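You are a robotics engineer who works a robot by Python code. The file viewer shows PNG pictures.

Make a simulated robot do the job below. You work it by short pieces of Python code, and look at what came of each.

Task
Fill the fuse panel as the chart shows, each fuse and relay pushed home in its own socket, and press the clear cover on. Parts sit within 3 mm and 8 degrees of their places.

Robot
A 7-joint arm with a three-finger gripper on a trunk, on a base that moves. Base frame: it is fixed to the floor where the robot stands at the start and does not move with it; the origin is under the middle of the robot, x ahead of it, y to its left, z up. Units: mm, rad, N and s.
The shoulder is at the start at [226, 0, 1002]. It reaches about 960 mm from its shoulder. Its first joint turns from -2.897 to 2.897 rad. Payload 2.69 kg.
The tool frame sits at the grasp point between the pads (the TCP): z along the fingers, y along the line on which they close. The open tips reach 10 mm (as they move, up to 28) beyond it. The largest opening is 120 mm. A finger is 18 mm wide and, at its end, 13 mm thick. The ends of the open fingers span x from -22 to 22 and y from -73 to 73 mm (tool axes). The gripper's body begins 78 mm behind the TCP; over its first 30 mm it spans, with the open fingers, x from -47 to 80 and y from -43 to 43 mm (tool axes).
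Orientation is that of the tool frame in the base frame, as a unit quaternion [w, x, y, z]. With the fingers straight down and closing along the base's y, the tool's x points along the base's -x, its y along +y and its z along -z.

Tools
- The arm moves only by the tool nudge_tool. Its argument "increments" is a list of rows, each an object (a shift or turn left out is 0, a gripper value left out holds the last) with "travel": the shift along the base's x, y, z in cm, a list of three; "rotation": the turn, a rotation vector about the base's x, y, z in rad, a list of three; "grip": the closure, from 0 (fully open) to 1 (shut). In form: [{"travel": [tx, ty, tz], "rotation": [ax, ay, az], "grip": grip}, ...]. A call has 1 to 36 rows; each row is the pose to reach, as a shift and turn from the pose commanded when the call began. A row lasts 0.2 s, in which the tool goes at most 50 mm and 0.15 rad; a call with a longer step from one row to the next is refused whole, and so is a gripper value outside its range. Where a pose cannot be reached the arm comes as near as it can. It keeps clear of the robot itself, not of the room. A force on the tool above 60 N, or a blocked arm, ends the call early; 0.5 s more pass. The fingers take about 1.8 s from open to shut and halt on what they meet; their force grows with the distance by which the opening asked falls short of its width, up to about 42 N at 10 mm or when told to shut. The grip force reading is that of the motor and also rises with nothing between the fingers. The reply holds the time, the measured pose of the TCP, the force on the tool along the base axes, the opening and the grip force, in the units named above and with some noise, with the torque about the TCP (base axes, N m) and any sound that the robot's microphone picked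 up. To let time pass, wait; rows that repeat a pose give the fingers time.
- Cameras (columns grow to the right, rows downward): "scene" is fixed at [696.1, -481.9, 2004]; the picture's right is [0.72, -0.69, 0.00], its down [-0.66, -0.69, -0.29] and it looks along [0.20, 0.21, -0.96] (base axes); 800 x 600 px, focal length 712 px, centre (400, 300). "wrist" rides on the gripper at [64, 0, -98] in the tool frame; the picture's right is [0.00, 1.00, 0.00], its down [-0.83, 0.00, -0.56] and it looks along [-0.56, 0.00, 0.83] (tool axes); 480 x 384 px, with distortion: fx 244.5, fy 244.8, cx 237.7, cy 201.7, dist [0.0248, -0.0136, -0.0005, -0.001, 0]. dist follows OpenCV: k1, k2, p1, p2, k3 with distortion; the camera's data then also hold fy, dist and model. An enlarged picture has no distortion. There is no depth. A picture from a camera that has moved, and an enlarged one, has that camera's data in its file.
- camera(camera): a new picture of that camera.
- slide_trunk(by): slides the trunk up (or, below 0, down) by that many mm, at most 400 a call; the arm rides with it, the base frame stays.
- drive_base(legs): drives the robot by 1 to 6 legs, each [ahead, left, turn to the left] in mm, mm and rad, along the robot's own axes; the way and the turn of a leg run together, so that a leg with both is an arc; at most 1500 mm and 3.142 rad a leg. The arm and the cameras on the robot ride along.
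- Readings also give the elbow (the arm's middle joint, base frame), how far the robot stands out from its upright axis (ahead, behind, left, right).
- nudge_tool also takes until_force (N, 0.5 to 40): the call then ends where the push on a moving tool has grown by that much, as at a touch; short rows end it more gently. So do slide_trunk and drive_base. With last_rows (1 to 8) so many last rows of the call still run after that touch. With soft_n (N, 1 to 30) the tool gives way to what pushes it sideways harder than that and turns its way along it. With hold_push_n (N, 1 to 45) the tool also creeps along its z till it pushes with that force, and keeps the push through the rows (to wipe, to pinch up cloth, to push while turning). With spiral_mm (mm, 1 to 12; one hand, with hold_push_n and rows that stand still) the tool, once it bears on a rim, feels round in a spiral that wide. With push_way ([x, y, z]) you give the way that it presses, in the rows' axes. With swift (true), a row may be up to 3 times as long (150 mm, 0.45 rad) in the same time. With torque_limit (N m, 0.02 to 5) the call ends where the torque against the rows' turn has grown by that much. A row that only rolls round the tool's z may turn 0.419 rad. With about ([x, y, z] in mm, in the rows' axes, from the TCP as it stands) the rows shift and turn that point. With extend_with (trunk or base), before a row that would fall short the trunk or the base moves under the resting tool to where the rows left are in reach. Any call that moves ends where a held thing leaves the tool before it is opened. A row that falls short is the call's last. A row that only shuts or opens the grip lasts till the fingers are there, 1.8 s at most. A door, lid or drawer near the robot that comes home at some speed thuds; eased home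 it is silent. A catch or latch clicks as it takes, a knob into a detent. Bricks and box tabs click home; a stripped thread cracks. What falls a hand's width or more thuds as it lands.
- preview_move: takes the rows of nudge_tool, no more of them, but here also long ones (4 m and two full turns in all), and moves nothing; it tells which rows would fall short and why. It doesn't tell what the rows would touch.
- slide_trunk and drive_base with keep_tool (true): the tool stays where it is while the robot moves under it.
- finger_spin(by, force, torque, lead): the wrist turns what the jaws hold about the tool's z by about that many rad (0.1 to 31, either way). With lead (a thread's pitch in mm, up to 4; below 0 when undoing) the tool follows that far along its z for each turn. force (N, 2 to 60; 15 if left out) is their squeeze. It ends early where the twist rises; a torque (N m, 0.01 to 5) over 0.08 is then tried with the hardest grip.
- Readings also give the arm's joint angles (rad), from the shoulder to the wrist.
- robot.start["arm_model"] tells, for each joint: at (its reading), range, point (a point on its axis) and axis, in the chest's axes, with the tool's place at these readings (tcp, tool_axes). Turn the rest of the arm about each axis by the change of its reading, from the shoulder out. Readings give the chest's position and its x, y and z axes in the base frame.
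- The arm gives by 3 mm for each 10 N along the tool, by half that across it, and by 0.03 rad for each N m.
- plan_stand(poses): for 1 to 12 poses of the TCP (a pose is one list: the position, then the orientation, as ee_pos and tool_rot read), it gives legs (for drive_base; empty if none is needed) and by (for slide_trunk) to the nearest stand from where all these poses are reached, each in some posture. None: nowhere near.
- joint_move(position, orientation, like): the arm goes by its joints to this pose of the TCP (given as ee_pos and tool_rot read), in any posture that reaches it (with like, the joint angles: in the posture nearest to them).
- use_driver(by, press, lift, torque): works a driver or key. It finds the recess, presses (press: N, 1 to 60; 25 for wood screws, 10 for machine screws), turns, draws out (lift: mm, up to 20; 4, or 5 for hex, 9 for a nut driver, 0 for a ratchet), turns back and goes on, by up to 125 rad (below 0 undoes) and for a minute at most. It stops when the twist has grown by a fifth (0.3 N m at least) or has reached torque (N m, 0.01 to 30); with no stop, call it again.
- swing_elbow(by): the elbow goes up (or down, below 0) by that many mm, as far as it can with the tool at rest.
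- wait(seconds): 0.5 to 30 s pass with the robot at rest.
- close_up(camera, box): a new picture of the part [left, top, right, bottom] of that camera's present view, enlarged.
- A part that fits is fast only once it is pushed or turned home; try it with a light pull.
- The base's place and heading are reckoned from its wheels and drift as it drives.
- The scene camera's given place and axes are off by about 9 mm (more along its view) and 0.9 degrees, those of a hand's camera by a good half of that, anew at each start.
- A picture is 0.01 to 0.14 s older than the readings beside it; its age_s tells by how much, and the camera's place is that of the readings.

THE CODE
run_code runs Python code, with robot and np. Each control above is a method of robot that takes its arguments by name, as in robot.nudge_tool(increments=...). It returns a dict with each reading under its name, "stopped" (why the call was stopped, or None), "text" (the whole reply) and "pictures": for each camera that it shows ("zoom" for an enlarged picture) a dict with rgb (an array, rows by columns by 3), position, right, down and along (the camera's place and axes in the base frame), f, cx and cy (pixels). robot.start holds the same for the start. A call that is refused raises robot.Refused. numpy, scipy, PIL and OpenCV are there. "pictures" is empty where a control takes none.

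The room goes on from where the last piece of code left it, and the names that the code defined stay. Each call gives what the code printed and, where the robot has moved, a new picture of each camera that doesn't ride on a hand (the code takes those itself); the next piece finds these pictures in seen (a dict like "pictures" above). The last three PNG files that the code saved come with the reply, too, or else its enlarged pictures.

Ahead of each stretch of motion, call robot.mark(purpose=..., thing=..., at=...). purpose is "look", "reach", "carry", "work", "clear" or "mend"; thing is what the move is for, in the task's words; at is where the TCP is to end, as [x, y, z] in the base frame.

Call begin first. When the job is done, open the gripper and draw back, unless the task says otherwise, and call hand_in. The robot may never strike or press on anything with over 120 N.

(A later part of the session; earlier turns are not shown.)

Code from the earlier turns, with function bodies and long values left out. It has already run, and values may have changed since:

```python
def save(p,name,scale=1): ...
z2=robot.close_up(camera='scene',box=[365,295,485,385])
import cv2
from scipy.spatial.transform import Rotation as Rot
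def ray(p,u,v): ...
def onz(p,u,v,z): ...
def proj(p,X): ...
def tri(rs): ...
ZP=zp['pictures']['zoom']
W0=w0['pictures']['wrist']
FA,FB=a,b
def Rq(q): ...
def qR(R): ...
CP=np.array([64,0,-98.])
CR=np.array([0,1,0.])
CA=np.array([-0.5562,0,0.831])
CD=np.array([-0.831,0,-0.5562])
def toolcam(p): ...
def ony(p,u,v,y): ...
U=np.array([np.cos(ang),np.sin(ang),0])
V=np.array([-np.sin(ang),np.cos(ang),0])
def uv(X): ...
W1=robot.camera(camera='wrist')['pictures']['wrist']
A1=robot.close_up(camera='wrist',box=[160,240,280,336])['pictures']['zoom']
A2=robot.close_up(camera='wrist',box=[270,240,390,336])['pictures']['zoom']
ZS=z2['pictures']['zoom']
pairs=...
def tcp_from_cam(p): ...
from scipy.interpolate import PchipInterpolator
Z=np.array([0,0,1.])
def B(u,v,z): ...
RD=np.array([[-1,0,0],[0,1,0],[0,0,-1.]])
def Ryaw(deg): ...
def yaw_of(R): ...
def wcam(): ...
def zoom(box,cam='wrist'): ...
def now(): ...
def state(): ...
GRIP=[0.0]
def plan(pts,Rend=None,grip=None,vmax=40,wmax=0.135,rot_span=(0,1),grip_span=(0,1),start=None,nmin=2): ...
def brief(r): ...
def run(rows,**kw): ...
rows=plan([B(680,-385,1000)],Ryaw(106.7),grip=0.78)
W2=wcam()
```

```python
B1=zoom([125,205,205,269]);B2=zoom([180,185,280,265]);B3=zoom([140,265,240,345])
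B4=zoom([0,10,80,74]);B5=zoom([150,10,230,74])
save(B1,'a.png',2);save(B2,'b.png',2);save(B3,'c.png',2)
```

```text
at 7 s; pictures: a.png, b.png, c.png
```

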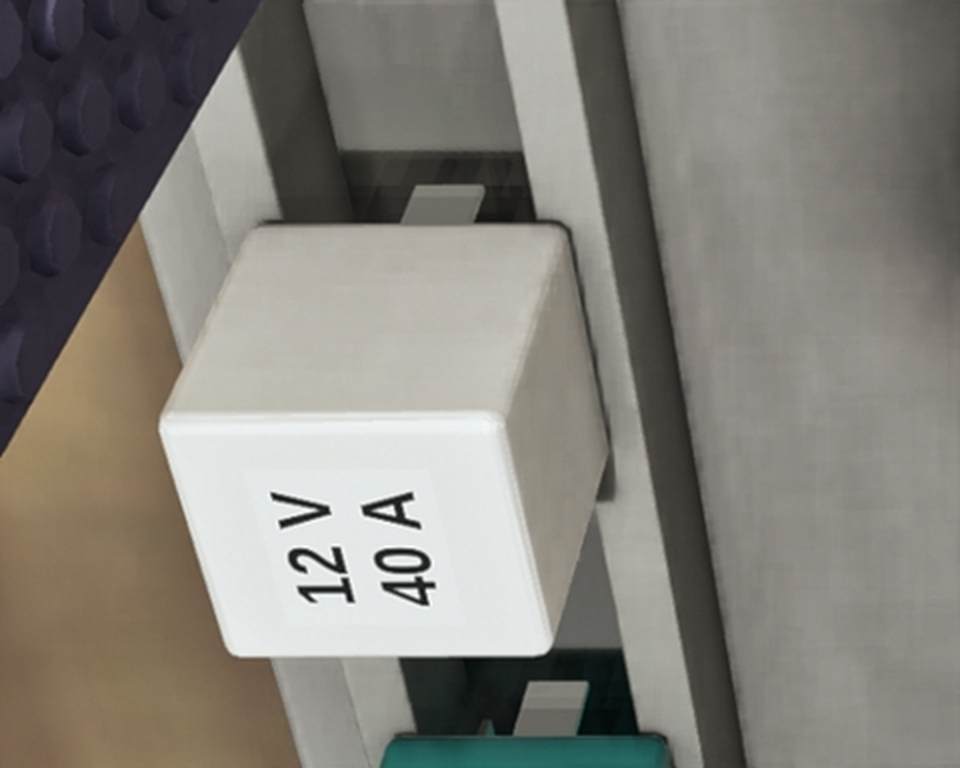

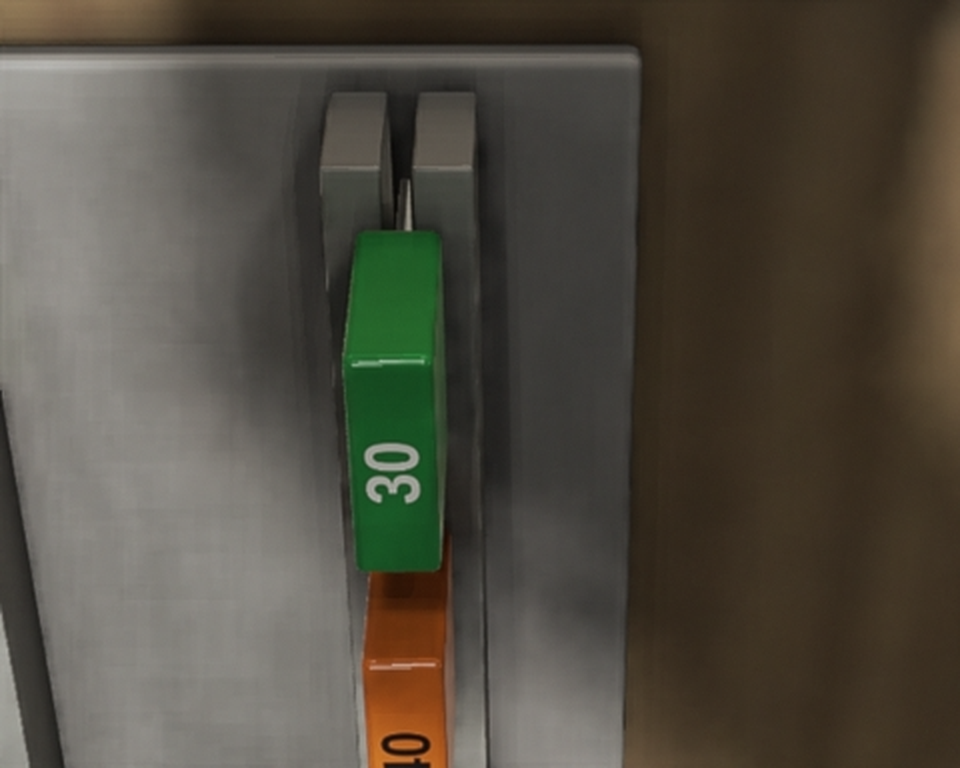

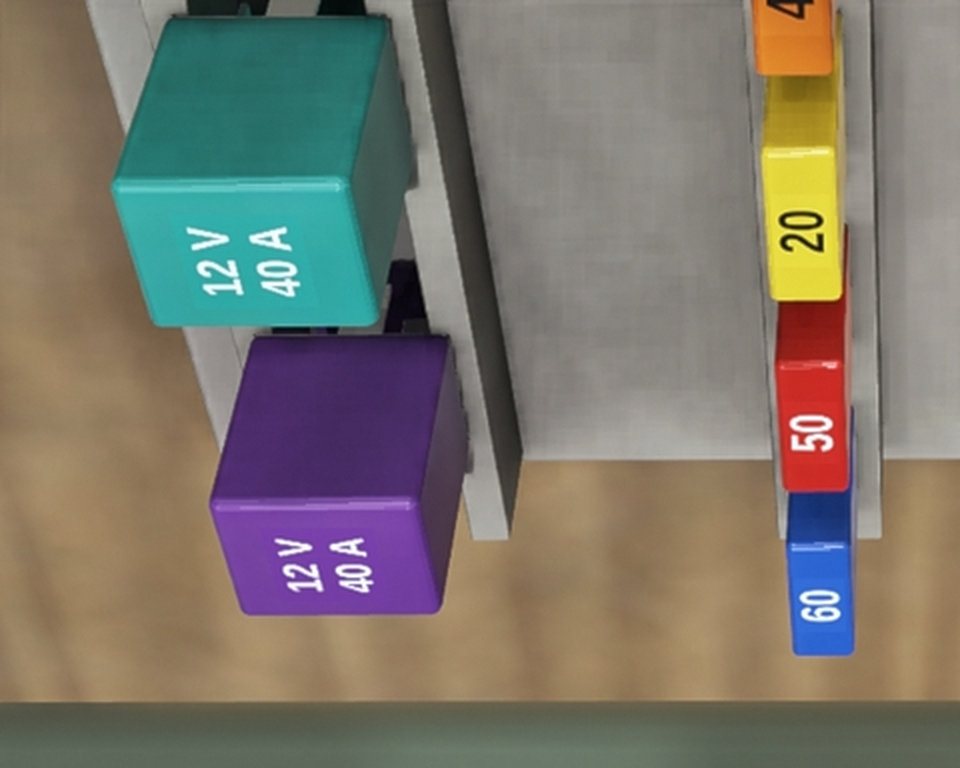

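```python
B6=zoom([150,250,190,282]);B7=zoom([160,285,195,313])
def enh(p,g=0.6):
    return (255*(p['rgb']/255.)**g).astype(np.uint8)
im=np.hstack([enh(B6),enh(B7)]);save(im,'a.png',2)
im=np.hstack([B4['rgb'],B5['rgb']]);save(im,'b.png',2)
def blobs(p,thr=70,amin=15,amax=3000):
    g=cv2.cvtColor(p['rgb'],cv2.COLOR_RGB2GRAY)
    n,l,s,c=cv2.connectedComponentsWithStats((g<thr).astype(np.uint8))
    return [(c[i],s[i],l==i) for i in range(1,n) if amin<s[i,4]<amax]
for c,s,m in blobs(ZS,80,120,400):
    ys,xs=np.nonzero(m);X=np.array([onz(ZS,x,y,926) for x,y in zip(xs,ys)]);a_,b_=X@U,X@V
    print(c.round(1),s[4],uv(onz(ZS,*c,926)),(a_.std()*12**.5).round(1),(b_.std()*12**.5).round(1))
```

```text
[209.  127.4] 256 [ 795.  -498.7  926. ] 2.0 7.3
[165.3 142.8] 239 [ 786.6 -491.7  926. ] 1.9 7.3
[222.3 174.4] 257 [ 786.6 -507.2  926. ] 7.2 2.0
[173.3 187. ] 257 [ 778.2 -498.7  926. ] 2.0 7.3
[ 99.4 215.4] 213 [ 763.5 -487.3  926. ] 6.6 4.7
[122.6 223.2] 143 [ 764.6 -492.9  926. ] 6.3 3.4
[139.3 238.2] 195 [ 763.5 -498.1  926. ] 5.7 4.7
[163.4 249.4] 253 [ 764.  -504.4  926. ] 6.0 5.6
[438.2 254.4] 260 [ 795.3 -560.6  926. ] 2.0 7.3
[187.3 260. ] 155 [ 764.6 -510.5  926. ] 6.4 3.3
[394.5 270.1] 240 [ 786.8 -553.6  926. ] 1.9 7.3
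[ 34.9 301.9] 301 [ 738.  -484.9  926. ] 9.1 1.9
[452.3 302.1] 260 [ 786.9 -569.1  926. ] 7.2 2.0
[403.1 315. ] 261 [ 778.5 -560.7  926. ] 2.0 7.3
[331.8 344.4] 290 [ 764.  -549.8  926. ] 5.9 7.0
[  4.4 353.3] 141 [ 723.9 -485.   926. ] 4.7 1.8
[359.4 359.8] 307 [ 764.  -557.2  926. ] 7.0 7.1
[387.  374.2] 324 [ 764.3 -564.5  926. ] 6.5 6.4
[175.8 381.4] 300 [ 738.2 -522.9  926. ] 9.0 1.8
[412.9 390.4] 301 [ 764.  -571.5  926. ] 6.4 6.9
[671.1 383.4] 259 [ 795.6 -622.6  926. ] 2.0 7.2
[627.5 399.5] 240 [ 787.1 -615.7  926. ] 1.8 7.2
[685.9 432. ] 260 [ 787.2 -631.   926. ] 7.2 2.0
[140.1 441.6] 305 [ 721.7 -523.   926. ] 9.0 1.8
[636.6 445. ] 261 [ 778.8 -622.7  926. ] 2.0 7.2
[318.2 461.5] 306 [ 738.4 -560.9  926. ] 9.0 1.8
[ 66.7 472.5] 248 [ 707. -512.  926.] 6.7 6.4
[564.3 471.4] 273 [ 764.9 -611.2  926. ] 6.1 5.8
[ 86.6 487.5] 143 [ 706.2 -517.8  926. ] 6.7 4.2
[589.4 490.7] 247 [ 763.9 -618.4  926. ] 6.8 7.2
[116.  499.8] 253 [ 707.2 -525.1  926. ] 6.7 6.6
[620.6 505.7] 362 [ 764.4 -626.3  926. ] 6.6 7.9
[145.8 516.6] 331 [ 707.2 -533.   926. ] 5.9 8.1
[282.7 522.6] 304 [ 721.9 -561.   926. ] 9.0 1.8
[649.4 518.7] 255 [ 765.1 -633.5  926. ] 6.3 5.9
[461.8 542.5] 302 [ 738.5 -598.9  926. ] 8.9 1.8
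[224.4 563.1] 238 [ 707.  -554.1  926. ] 6.5 5.3
[251.6 577.2] 295 [ 707.3 -561.1  926. ] 7.1 6.0
[791.8 585.5] 281 [ 767.9 -669.2  926. ] 7.8 2.0
[281.2 586.4] 155 [ 708.8 -568.1  926. ] 4.3 4.9
at 7 s; pictures: a.png, b.png
```

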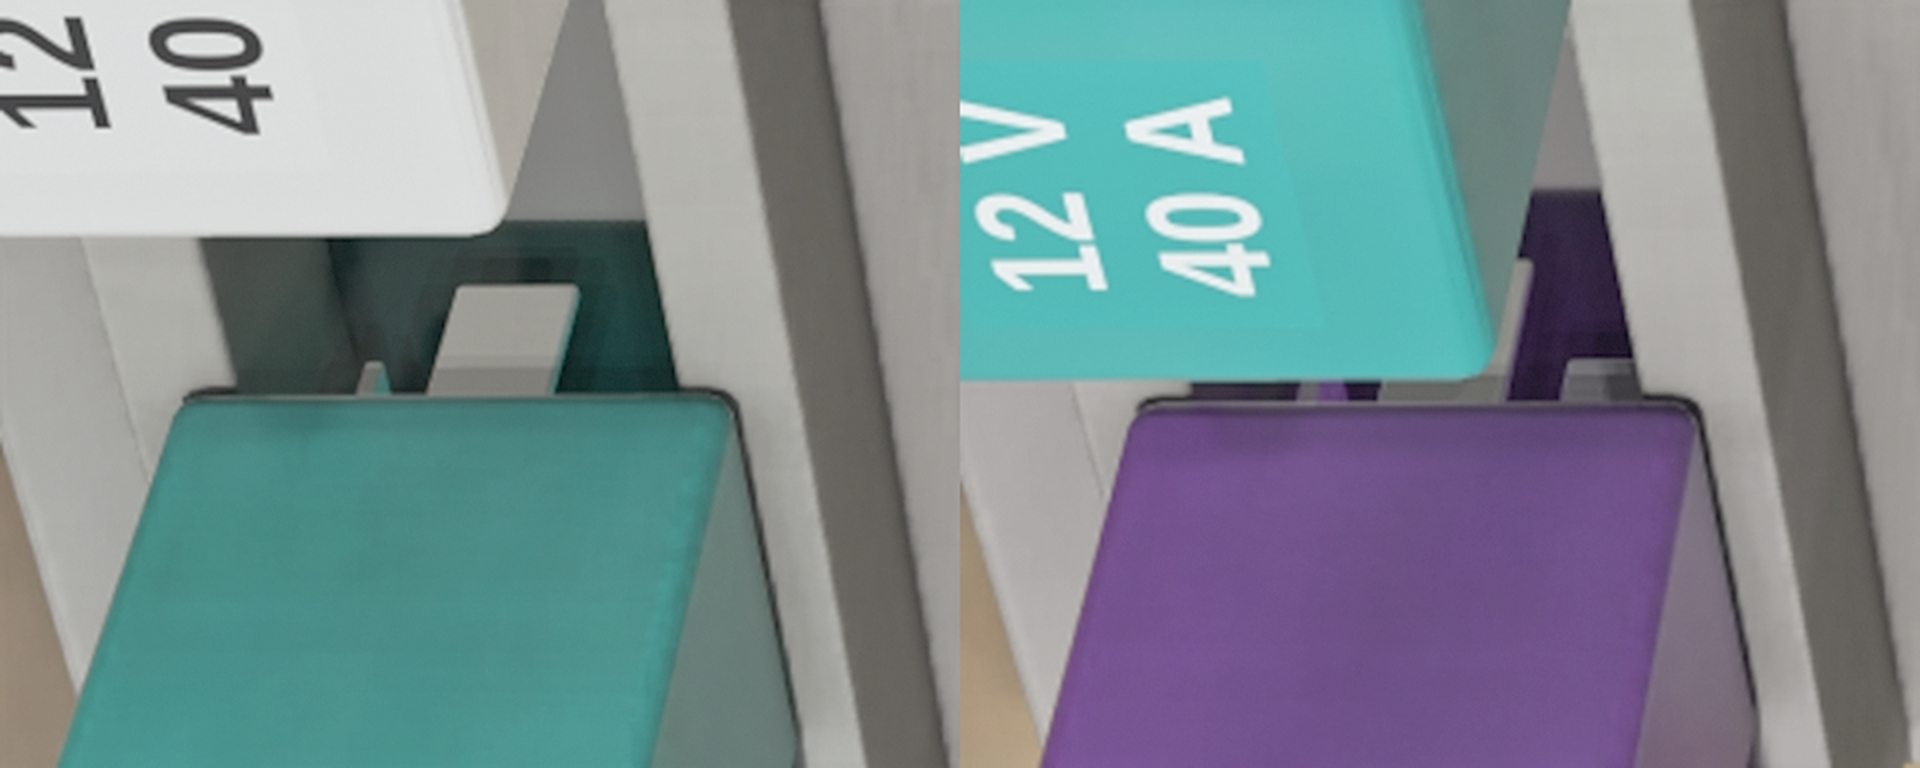

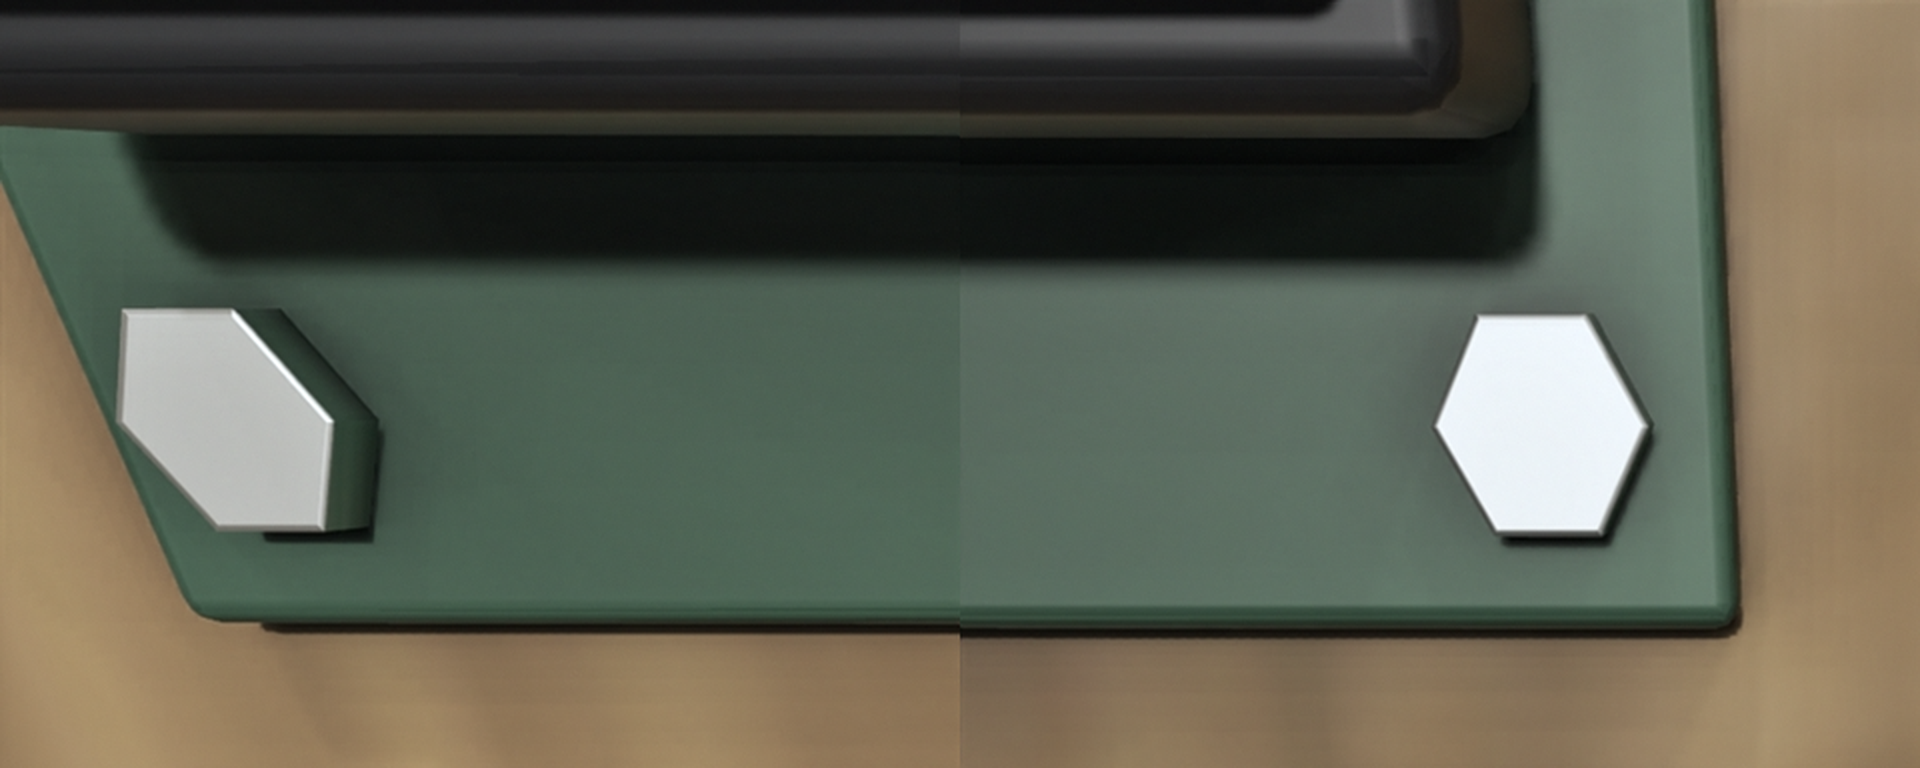

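```python
from scipy.optimize import least_squares
from scipy import ndimage as ndi
# panel model: origin at ABS socket centre on the top face; a along u, b along v
FUSE={'FAN':76,'GLOW':38,'ABS':0,'WIPER':-38,'HEATER':-76};REL={'START':62,'HORN':0,'PUMP':-62}
RU=56.7
SL={}
for k,b in FUSE.items(): SL[k+'n']=(-8.25,b,0);SL[k+'f']=(8.25,b,0)
for k,b in REL.items(): SL[k+'n']=(RU-8.4,b,0);SL[k+'f']=(RU+8.4,b,0);SL[k+'r']=(RU,b-8.4,0);SL[k+'l']=(RU,b+7.0,0)
print('bolts',[uv(onz(ZP,*q,897)) for q in [(567.5,557.5),(85.5,282),(701,310),(229,49.5)]])
def corr(p,he):
    P,R=tcp_from_cam(p);Rc=R@Rot.from_rotvec(he[3:]).as_matrix()
    q=dict(p);q.update(position=P+R@(CP+he[:3]),right=Rc@CR,down=Rc@CD,along=Rc@CA);return q
def toolcam(p,he=None):
    he=HE if he is None else he
    Rc=Rot.from_rotvec(he[3:]).as_matrix();q=dict(p);q.update(position=CP+he[:3],right=Rc@CR,down=Rc@CD,along=Rc@CA);return q
def panel_pts(pp,L):
    a=np.radians(pp[3]);e1=np.array([np.cos(a),np.sin(a),0]);e2=np.array([-np.sin(a),np.cos(a),0]);L=np.atleast_2d(L)
    return B(*pp[:3])+L[:,:1]*e1+L[:,1:2]*e2+L[:,2:3]*Z
def find_slots(p,pp,he,tol=4.0):
    c=corr(p,he);out=[]
    g=cv2.cvtColor(p['rgb'],cv2.COLOR_RGB2GRAY).astype(float)
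    for k,L in SL.items():
        X=panel_pts(pp,L)[0];q=proj(c,X)[0]
        s=p['f']/np.dot(X-c['position'],c['along'])
        h=int(9*s)
        x0,y0=int(q[0])-h,int(q[1])-h
        if not(0<q[0]<g.shape[1] and 0<q[1]<g.shape[0]): continue
        xa,ya=max(x0,0),max(y0,0);w=g[ya:y0+2*h,xa:x0+2*h]
        bg=np.percentile(w,75);lo=w.min()
        if bg-lo<40: continue
        n,l,st_,cc=cv2.connectedComponentsWithStats((w<(bg*0.55+lo*0.45)).astype(np.uint8))
        best=None
        for i in range(1,n):
            x,y,ww,hh,ar=st_[i]
            if x==0 or y==0 or x+ww==w.shape[1] or y+hh==w.shape[0]: continue
            u_,v_=cc[i]+[xa,ya]
            X0=onz(c,u_,v_,X[2]);J=np.linalg.norm(np.cross(onz(c,u_+1,v_,X[2])-X0,onz(c,u_,v_+1,X[2])-X0))
            want=16 if k[:-1] in FUSE else 13.5
            d=np.linalg.norm(X0-X)
            if abs(ar*J/want-1)<0.3 and d<tol and (best is None or d<best[0]): best=(d,u_,v_,ar*J)
        if best: out.append((p,k,best[1],best[2]))
    return out
HE=np.zeros(6);PP=np.array([744.5,-561,926,16.7])
o=find_slots(A1,PP,HE,5)+find_slots(A2,PP,HE,5)
for p,k,u_,v_ in o: print(k,round(u_*2),round(v_*2),uv(onz(p,u_,v_,926)))
print(tri([ray(A2,821/2,204/2),ray(B5,581/2,425/2)]),uv(tri([ray(A2,821/2,204/2),ray(B5,581/2,425/2)])[0]))
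print(uv(onz(B5,581/2,425/2,897)),uv(onz(B4,226/2,420/2,897)))
```

```text
bolts [array([ 692.9, -684.7,  897. ]), array([ 691.6, -438.5,  897. ]), array([ 819.4, -683.9,  897. ]), array([ 818.4, -438. ,  897. ])]
ABSn 926 520 [ 735.  -563.2  926. ]
ABSf 916 583 [ 750.9 -563.1  926. ]
WIPERn 672 520 [ 735.5 -600.5  926. ]
WIPERf 669 583 [ 751.6 -600.5  926. ]
HEATERn 418 520 [ 735.9 -637.9  926. ]
HEATERf 423 583 [ 751.9 -637.8  926. ]
HORNn 894 722 [ 789.9 -562.9  926. ]
HORNr 839 749 [ 798.3 -571.2  926. ]
PUMPn 520 722 [ 790.7 -623.7  926. ]
PUMPr 471 749 [ 799.2 -632.   926. ]
FANn 556 520 [ 733.9 -488.8  926. ]
FANf 530 583 [ 749.8 -488.8  926. ]
GLOWn 302 520 [ 734.4 -526.   926. ]
GLOWf 284 583 [ 750.3 -525.9  926. ]
ABSn 47 520 [ 734.9 -563.2  926. ]
ABSf 37 583 [ 750.9 -563.2  926. ]
STARTr 329 750 [ 797.4 -510.6  926. ]
HORNl 52 750 [ 798.1 -556.1  926. ]
(array([ 807.06051236, -225.4319433 ,  886.75400447]), [np.float64(2.9977389998907324), np.float64(2.9977389998906774)]) [ 712.1 -441.6  886.8]
[ 712.6 -444.2  897. ] [ 836.9 -443.5  897. ]
at 7 s; pictures: none, as the robot has not moved
```

```python
OBS=list(o)   # (pic,key,u,v) on panel model
BO={'bnr':(-1,-1),'bnl':(-1,1),'bfr':(1,-1),'bfl':(1,1)}
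OBS+=[(A1,'bnr',121/2,203/2),(A2,'bnl',821/2,204/2),(A1,'bfr',211/2,654/2),(B5,'bnl',581/2,425/2),(B4,'bfl',226/2,420/2)]
# pads: (pic, opening id, opening, side, finger centre sign, edge sign, u, v)
PADS=[(FA,0,120.1,-1,0,1,608/2,105/2),(FA,0,120.1,-1,0,-1,665/2,305/2),(FB,0,120.1,1,1,1,424/2,50/2),(FB,0,120.1,1,1,-1,374/2,205/2),(FB,0,120.1,1,-1,1,354/2,268/2),(FB,0,120.1,1,-1,-1,314/2,398/2)]
FREE={} # name -> list of (pic,u,v)
def ba(verbose=True,sp=0.5):
    names=list(FREE);nop=max(q[1] for q in PADS)+1
    poses={}
    for ob in OBS: poses.setdefault(tuple(ob[0]['position']),len(poses))
    for n in names:
        for ob in FREE[n]: poses.setdefault(tuple(ob[0]['position']),len(poses))
    f0=[tri([ray(corr(p,HE),u,v) for p,u,v in FREE[n]])[0] for n in names]
    x0=np.r_[HE,PP,[25.5,-29,63.3,123.],[8.7,13,0],np.full(nop,15.),np.ravel(f0),np.zeros(6*len(poses))]
    def res(x):
        he=x[:6];pp=x[6:10];bo=x[10:14];w,d,dy=x[14:17];zt_=x[17:17+nop];fr=x[17+nop:17+nop+3*len(names)].reshape(-1,3);dp=x[17+nop+3*len(names):].reshape(-1,6)
        r=[he[:3]/4,he[3:]/0.008,(bo-[25.5,-29,63.3,123.])/[1.5,3,0.3,0.3],[(w-8.7)/.5,(d-13)/1,dy/0.5],(dp/[sp,sp,sp,.001,.001,.001]).ravel()]
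        cache={}
        def cam(p):
            if id(p) not in cache:
                c=corr(p,he);e=dp[poses[tuple(p['position'])]];Re=Rot.from_rotvec(e[3:]).as_matrix()
                c.update(position=c['position']+e[:3],right=Re@c['right'],down=Re@c['down'],along=Re@c['along']);cache[id(p)]=c
            return cache[id(p)]
        for p,k,u,v in OBS:
            L=SL[k] if k in SL else (bo[0]+BO[k][0]*bo[2],BO[k][1]*bo[3],bo[1])
            r.append((proj(cam(p),panel_pts(pp,L))[0]-[u,v])/p['f']/0.001)
        for p,i,op,sd,fc,ed,u,v in PADS:
            r.append((proj(toolcam(p,he),np.array([fc*d+ed*w,sd*(op/2+dy),zt_[i]]))[0]-[u,v])/p['f']/0.003)
        for n,X in zip(names,fr):
            for p,u,v in FREE[n]: r.append((proj(cam(p),X)[0]-[u,v])/p['f']/0.0015)
        return np.concatenate(r)
    s=least_squares(res,x0,x_scale='jac');x=s.x
    sd=np.sqrt(np.diag(np.linalg.inv(s.jac.T@s.jac)))
    HE[:]=x[:6];PP[:]=x[6:10]
    fr=x[17+nop:17+nop+3*len(names)].reshape(-1,3)
    if verbose:
        print('rms',np.sqrt(np.mean(s.fun**2)).round(2),'max',np.abs(s.fun).max().round(1));print('he',x[:3].round(2),np.degrees(x[3:6]).round(2),'sd',sd[:3].round(2),np.degrees(sd[3:6]).round(2))
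        print('panel',x[6:10].round(2),sd[6:10].round(2),'bolt',x[10:14].round(1),'pad',x[14:17+nop].round(2))
        for n,X in zip(names,fr): print(n,uv(X))
        print('dp',x[17+nop+3*len(names):].reshape(-1,6)[:,:3].round(2).tolist())
    return dict(zip(names,fr))
ba()
for z in (915,920,925):
    print(z,[uv(onz(corr(B2,HE),u/2,v/2,z)) for u,v in [(346,358),(433,358),(357,570),(441,570)]])
```

```text
rms 0.46 max 2.1
he [-2.58 -2.13 -0.03] [-0.37 -0.46 -0.12] sd [0.53 0.35 4.  ] [0.09 0.12 0.14]
panel [ 752.02 -562.62  925.92   16.61] [0.66 0.66 4.05 0.15] bolt [ 26.2 -35.3  63.5 123.1] pad [ 8.9  12.96 -0.25  8.87]
dp [[0.26, 0.13, 0.37], [-0.26, -0.13, -0.37]]
915 [array([ 705.9, -297.7,  915. ]), array([ 697.1, -297.7,  915. ]), array([ 705.9, -268.4,  915. ]), array([ 696.8, -268.5,  915. ])]
920 [array([ 705.4, -301.7,  920. ]), array([ 696.9, -301.8,  920. ]), array([ 705.4, -273.3,  920. ]), array([ 696.6, -273.3,  920. ])]
925 [array([ 704.9, -305.8,  925. ]), array([ 696.6, -305.8,  925. ]), array([ 704.9, -278.1,  925. ]), array([ 696.3, -278.2,  925. ])]
at 7 s; pictures: none, as the robot has not moved
```

```python
r=run(plan([B(698,-315,985),B(701.4,-283.5,965)],Ryaw(106.6),grip=0.8,vmax=25))
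state()
W3=wcam();save(W3,'a.png',2)
C1=zoom([170,110,330,238]);save(C1,'b.png',2)
```

```text
t 8.4 F [-0.9, 0.2, 0.5] T [0.01, -0.03, -0.01] w 23.4 ff 0.1 stop None q [-1.326, 1.826, 1.155, 2.084, 1.129, 1.787, 0.716] elb [442.7, 86.4, 1106.9]
["joints allow a turn about the tool's z of: [2.269, -0.873]"]
uvz [ 701.35 -284.55  963.26] yaw 106.60 toolz [-0.0022 -0.0069 -1.    ]
at 8 s; pictures: scene, a.png, b.png
```

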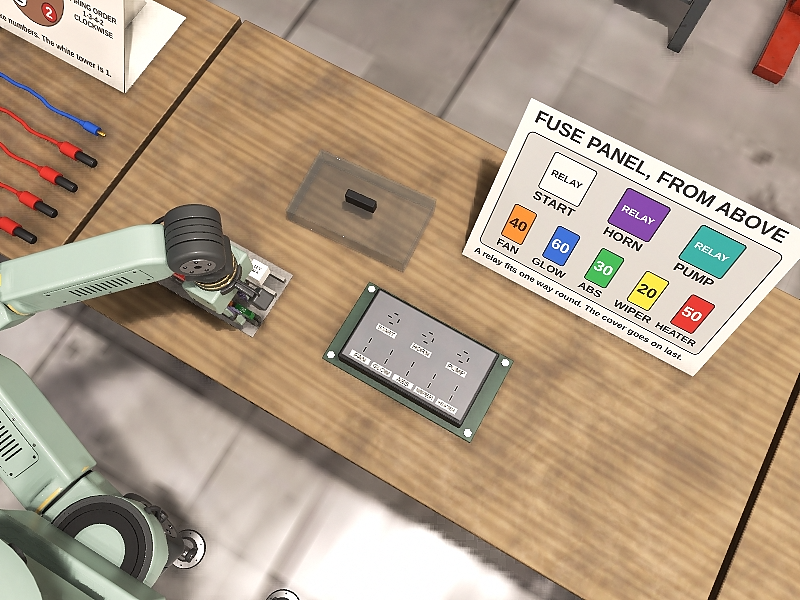

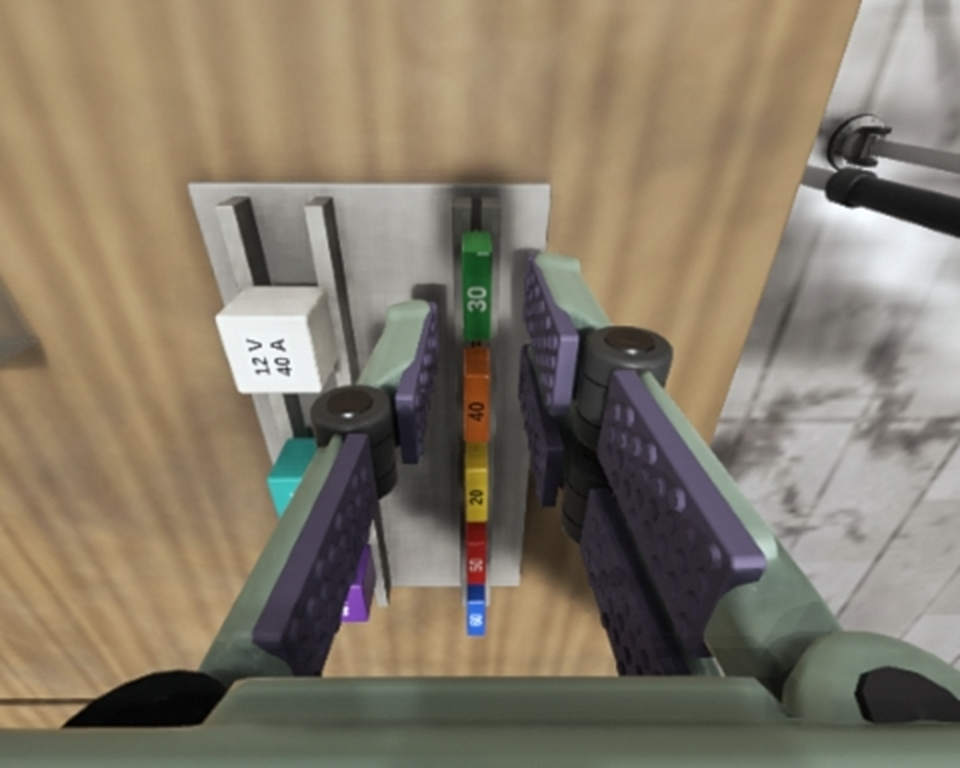

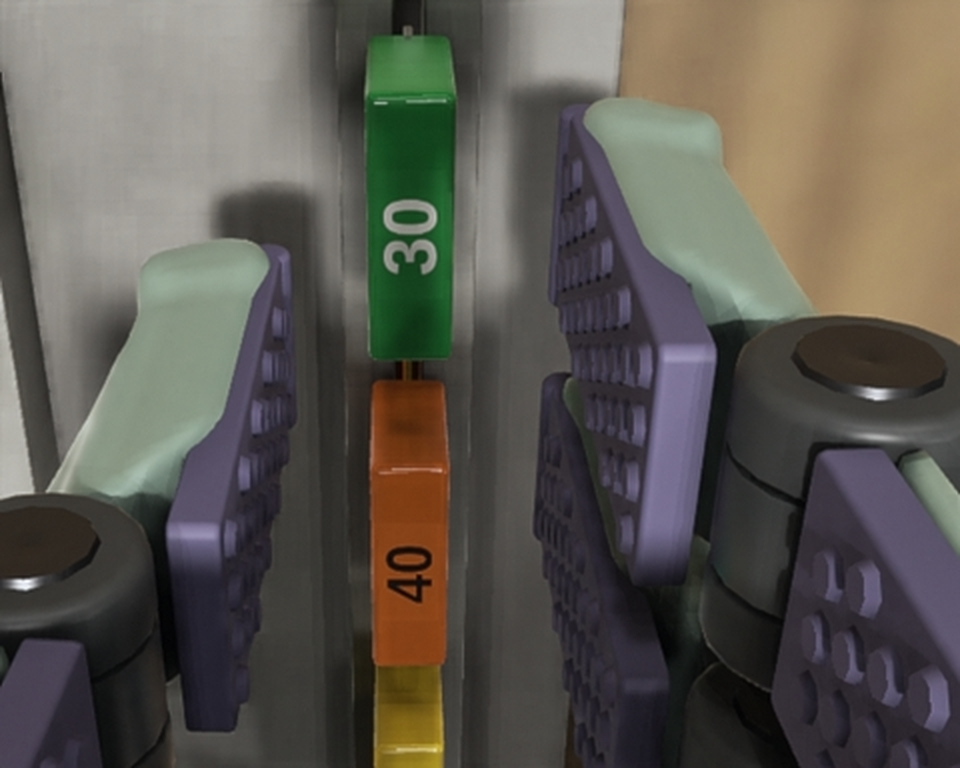

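```python
C2=zoom([190,230,300,318]);C3=zoom([85,85,225,197]);C4=zoom([205,80,325,176])
save(C2,'a.png',2);save(C3,'b.png',2);save(C4,'c.png',2)
```

```text
at 8 s; pictures: a.png, b.png, c.png
```

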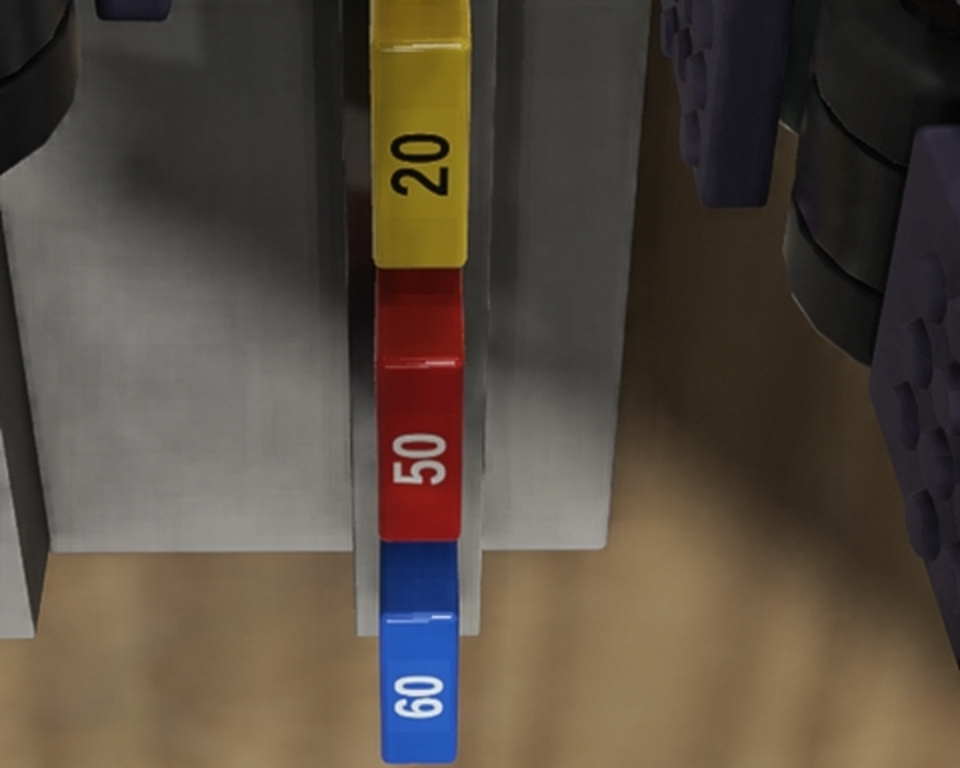

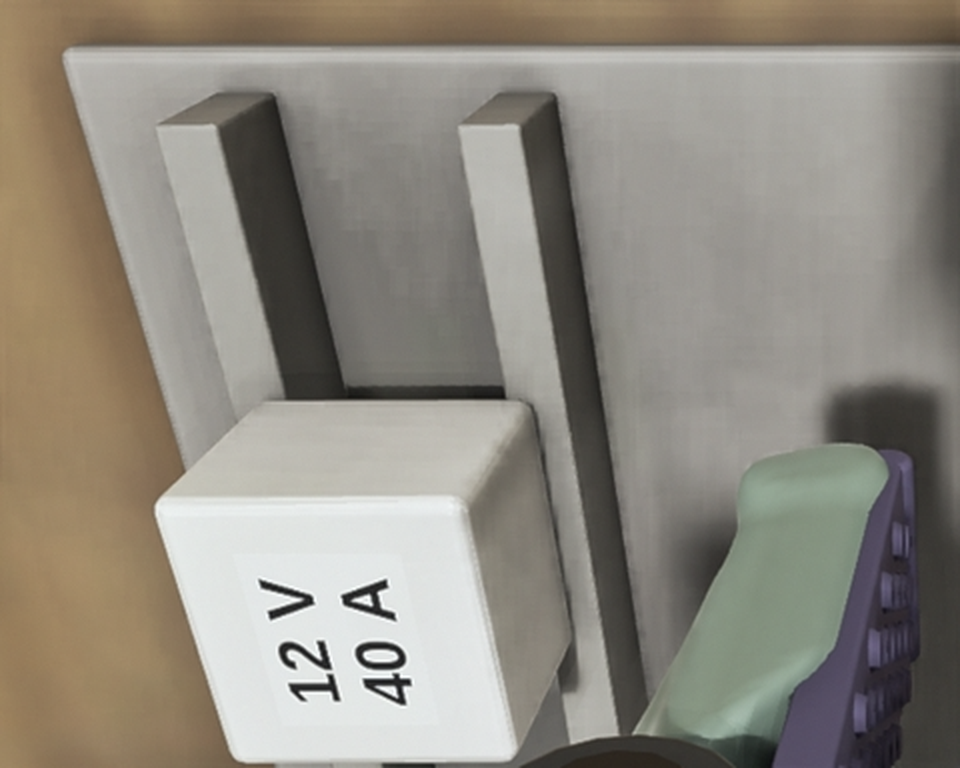

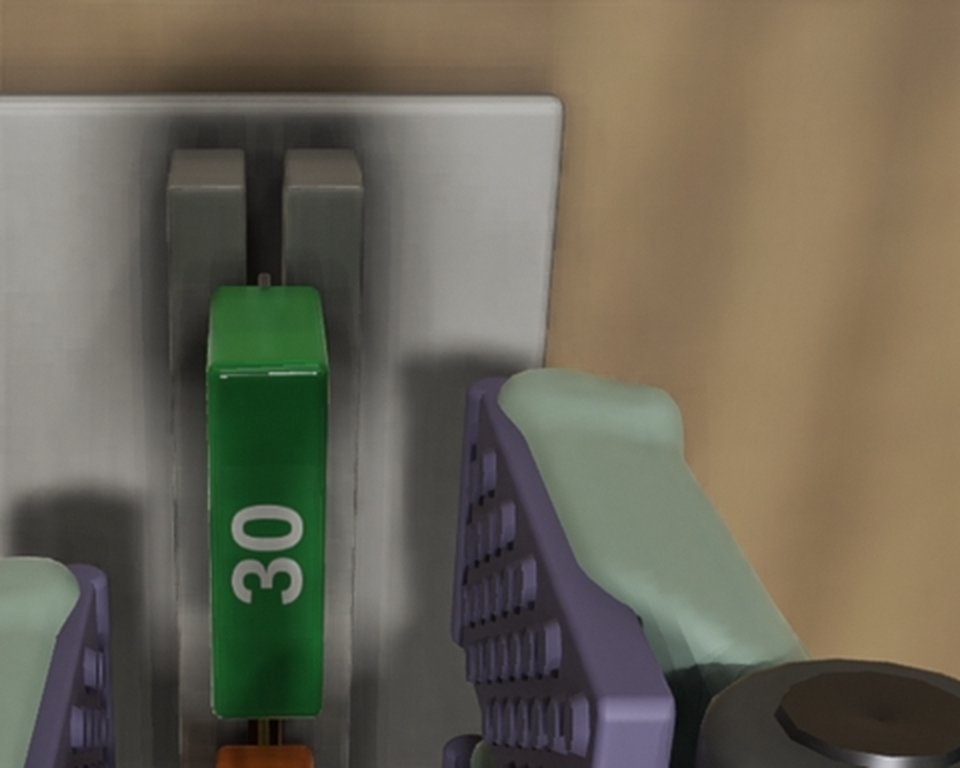

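```python
def txt(p,box,dark):
    x0,y0,x1,y1=[int(v/2) for v in box];w=p['rgb'][y0:y1,x0:x1].astype(float)
    g=w.max(2) if dark else w.min(2)
    bg=np.median(np.r_[g[0],g[-1],g[:,0],g[:,-1]]);d=(bg-g) if dark else (g-bg)
    d=np.clip((d/d.max()-0.25)/0.5,0,1);cy,cx=ndi.center_of_mass(d);return (p,cx+x0,cy+y0)
H=lambda p,u,v:(p,u/2-.25,v/2-.25)
FREE.update(g=[txt(B2,(358,432,430,514),0),txt(C4,(222,494,312,616),0)],
 y=[txt(B3,(772,200,832,262),1),txt(C2,(382,122,458,206),1)],
 r=[txt(B3,(786,406,840,460),0),txt(C2,(386,424,454,494),0)],
 b=[txt(B3,(796,582,846,630),0),txt(C2,(390,668,450,726),0)],
 w=[txt(B1,(255,475,455,622),1),txt(C3,(240,562,430,720),1)],
 rail1=[H(B2,322,166),H(C4,168,186)],rail2=[H(B2,475,167),H(C4,362,186)],rail1b=[H(B2,331,92),H(C4,174,149)],
 railend=[H(B3,881,538),H(C2,479,635)],railend2=[H(B3,509,540),H(C2,34,638)],
 wc=[H(B1,548,654),H(C3,514,760)])
PADS+=[(C1,1,23.4,-1,0,1,288/2,249/2),(C1,1,23.4,-1,0,-1,297/2,420/2),(C1,1,23.4,1,1,1,563/2,108/2),(C1,1,23.4,1,1,-1,550/2,302/2),(C1,1,23.4,1,-1,1,544/2,376/2),(C1,1,23.4,1,-1,-1,534/2,535/2)]
F=ba()
for q in PADS[6:]:
    print(ony(toolcam(q[0]),q[6],q[7],q[3]*11.7).round(1))
zt_=F['g'][2]
print([uv(onz(corr(C4,HE),u/2,v/2,zt_)) for u,v in [(207,367),(328,367),(213,716),(322,716)]])
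print(uv(onz(corr(C1,HE),*txt(C1,(380,535,440,612),1)[1:],zt_)))
```

```text
rms 0.44 max 2.1
he [-2.17 -2.01 -0.04] [-0.34 -0.43  0.01] sd [0.38 0.3  4.  ] [0.09 0.11 0.12]
panel [ 751.85 -563.43  925.8    16.48] [0.6  0.55 4.05 0.13] bolt [ 26.3 -35.4  63.5 123.1] pad [ 8.99 13.    0.24  9.73 28.05]
g [ 701.6 -289.1  920.5]
y [ 701.1 -205.7  920.6]
r [ 700.9 -163.9  920.6]
b [ 700.6 -122.5  920.7]
w [ 766.7 -270.4  924.4]
rail1 [ 709.4 -310.4  897.4]
rail2 [ 693.8 -310.5  897.5]
rail1b [ 709.4 -310.4  883.1]
railend [ 692.5 -100.5  898.2]
railend2 [ 749.1 -101.1  898.9]
wc [ 753.4 -257.2  923.6]
dp [[0.47, 0.01, 0.38], [0.01, -0.09, -0.78], [-0.48, 0.08, 0.4]]
[ 10.6 -11.7  24.5]
[ -7.2 -11.7  25.5]
[23.6 11.7 22.8]
[ 5.8 11.7 23.8]
[-2.4 11.7 25.2]
[-20.7  11.7  25.7]
[array([ 706.5, -303.3,  920.5]), array([ 697.8, -303.3,  920.5]), array([ 706.2, -275.5,  920.5]), array([ 697.5, -275.5,  920.5])]
[ 701.8 -248.   920.5]
at 8 s; pictures: none, as the robot has not moved
```

```python
robot.mark(purpose='reach',thing='green 30 fuse',at=list(B(701.9,-289.3,933.5).round(0)))
rows=plan([B(701.9,-288.8,950),B(701.9,-289.3,933.5)],Ryaw(106.5),vmax=12)
rows.append(dict(rows[-1]));rows.append(dict(rows[-1],grip=1.0))
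r=run(rows)
state()
W4=wcam();save(W4,'a.png',2)
D1=zoom([180,100,300,196]);save(D1,'b.png',2)
```

```text
t 10.7 F [0.7, 0.0, 0.4] T [0.0, 0.03, -0.01] w 9.3 ff 37.2 stop None q [-1.321, 1.798, 1.215, 2.133, 1.19, 1.745, 0.691] elb [443.6, 90.0, 1098.1]
['mean force: [-0.07, -0.17, 0.12]', "joints allow a turn about the tool's z of: [2.269, -1.222]"]
uvz [ 701.66 -288.39  933.26] yaw 106.60 toolz [ 4.0e-04  7.2e-03 -1.0e+00]
at 11 s; pictures: scene, a.png, b.png
```

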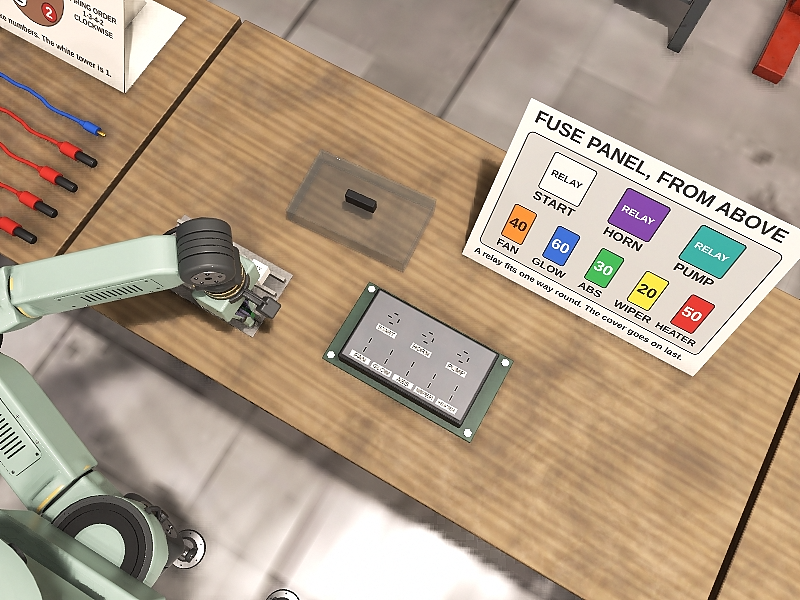

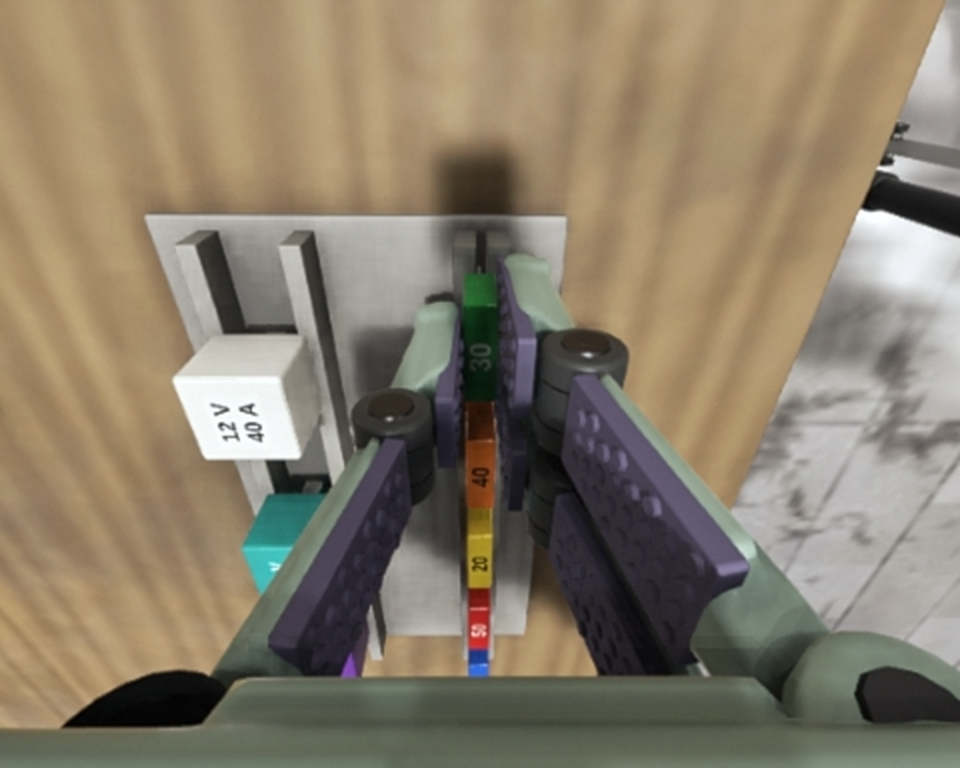

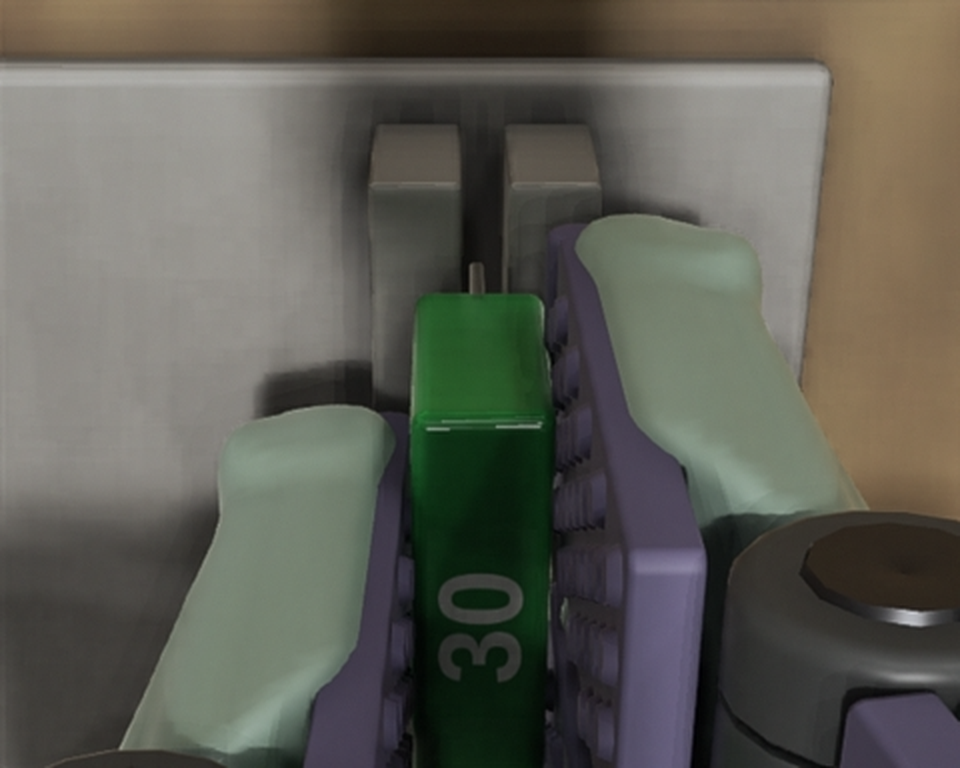

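```python
CMD=list(now())
def go(pts,Rend=None,grip=None,hold=1,extra=None,kw={},**k):
    rows=plan(pts,Rend,grip,start=tuple(CMD),**k)
    rows+=[dict(rows[-1]) for _ in range(hold)]
    if extra is not None: rows.append(dict(rows[-1],grip=extra))
    r=run(rows,**kw)
    if r['stopped'] is None and not kw:
        CMD[0]=CMD[0]+np.array(rows[-1]['travel'])*10;CMD[1]=Rot.from_rotvec(rows[-1]['rotation']).as_matrix()@CMD[1]
    else: CMD[:]=list(now())
    return r
def onzt(p,u,v,z): return onz(toolcam(p),u,v,z)
print('fuse top in tool',onzt(D1,*txt(D1,(430,562,532,694),0)[1:],12.8).round(2),'blade tip',onzt(D1,476/2,263/2,47.1).round(2))
FREE['rail1'].append(H(D1,370,183));FREE['rail1b'].append(H(D1,376,125))
T=panel_pts(PP,(0,0,0))[0]
robot.mark(purpose='carry',thing='green 30 fuse to the ABS socket',at=list((T+[0,0,35]).round(0)))
P=CMD[0]
r=go([P+[0,0,22],P+B(4,-20,55),T+B(-6,35,66),T+[0,0,57]],Ryaw(16.5),rot_span=(0.2,0.95),hold=2)
state()
W5=wcam();save(W5,'a.png',2)
E1=zoom([180,90,300,186]);save(E1,'b.png',2)
```

```text
fuse top in tool [ 1.54 -0.04 12.8 ] blade tip [ 1.302e+01 -3.000e-02  4.710e+01]
t 14.5 F [0.2, 0.6, 1.0] T [0.0, 0.0, -0.02] w 9.3 ff 41.3 stop None q [-0.511, 1.876, 1.244, 1.789, 1.197, 1.805, 1.773] elb [683.8, -38.6, 1120.6]
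['mean force: [0.02, -0.16, -0.36]', "joints allow a turn about the tool's z of: [1.222, -4.887]"]
uvz [ 750.84 -562.36  982.97] yaw 16.74 toolz [ 0.0043 -0.0011 -1.    ]
at 15 s; pictures: scene, a.png, b.png
```

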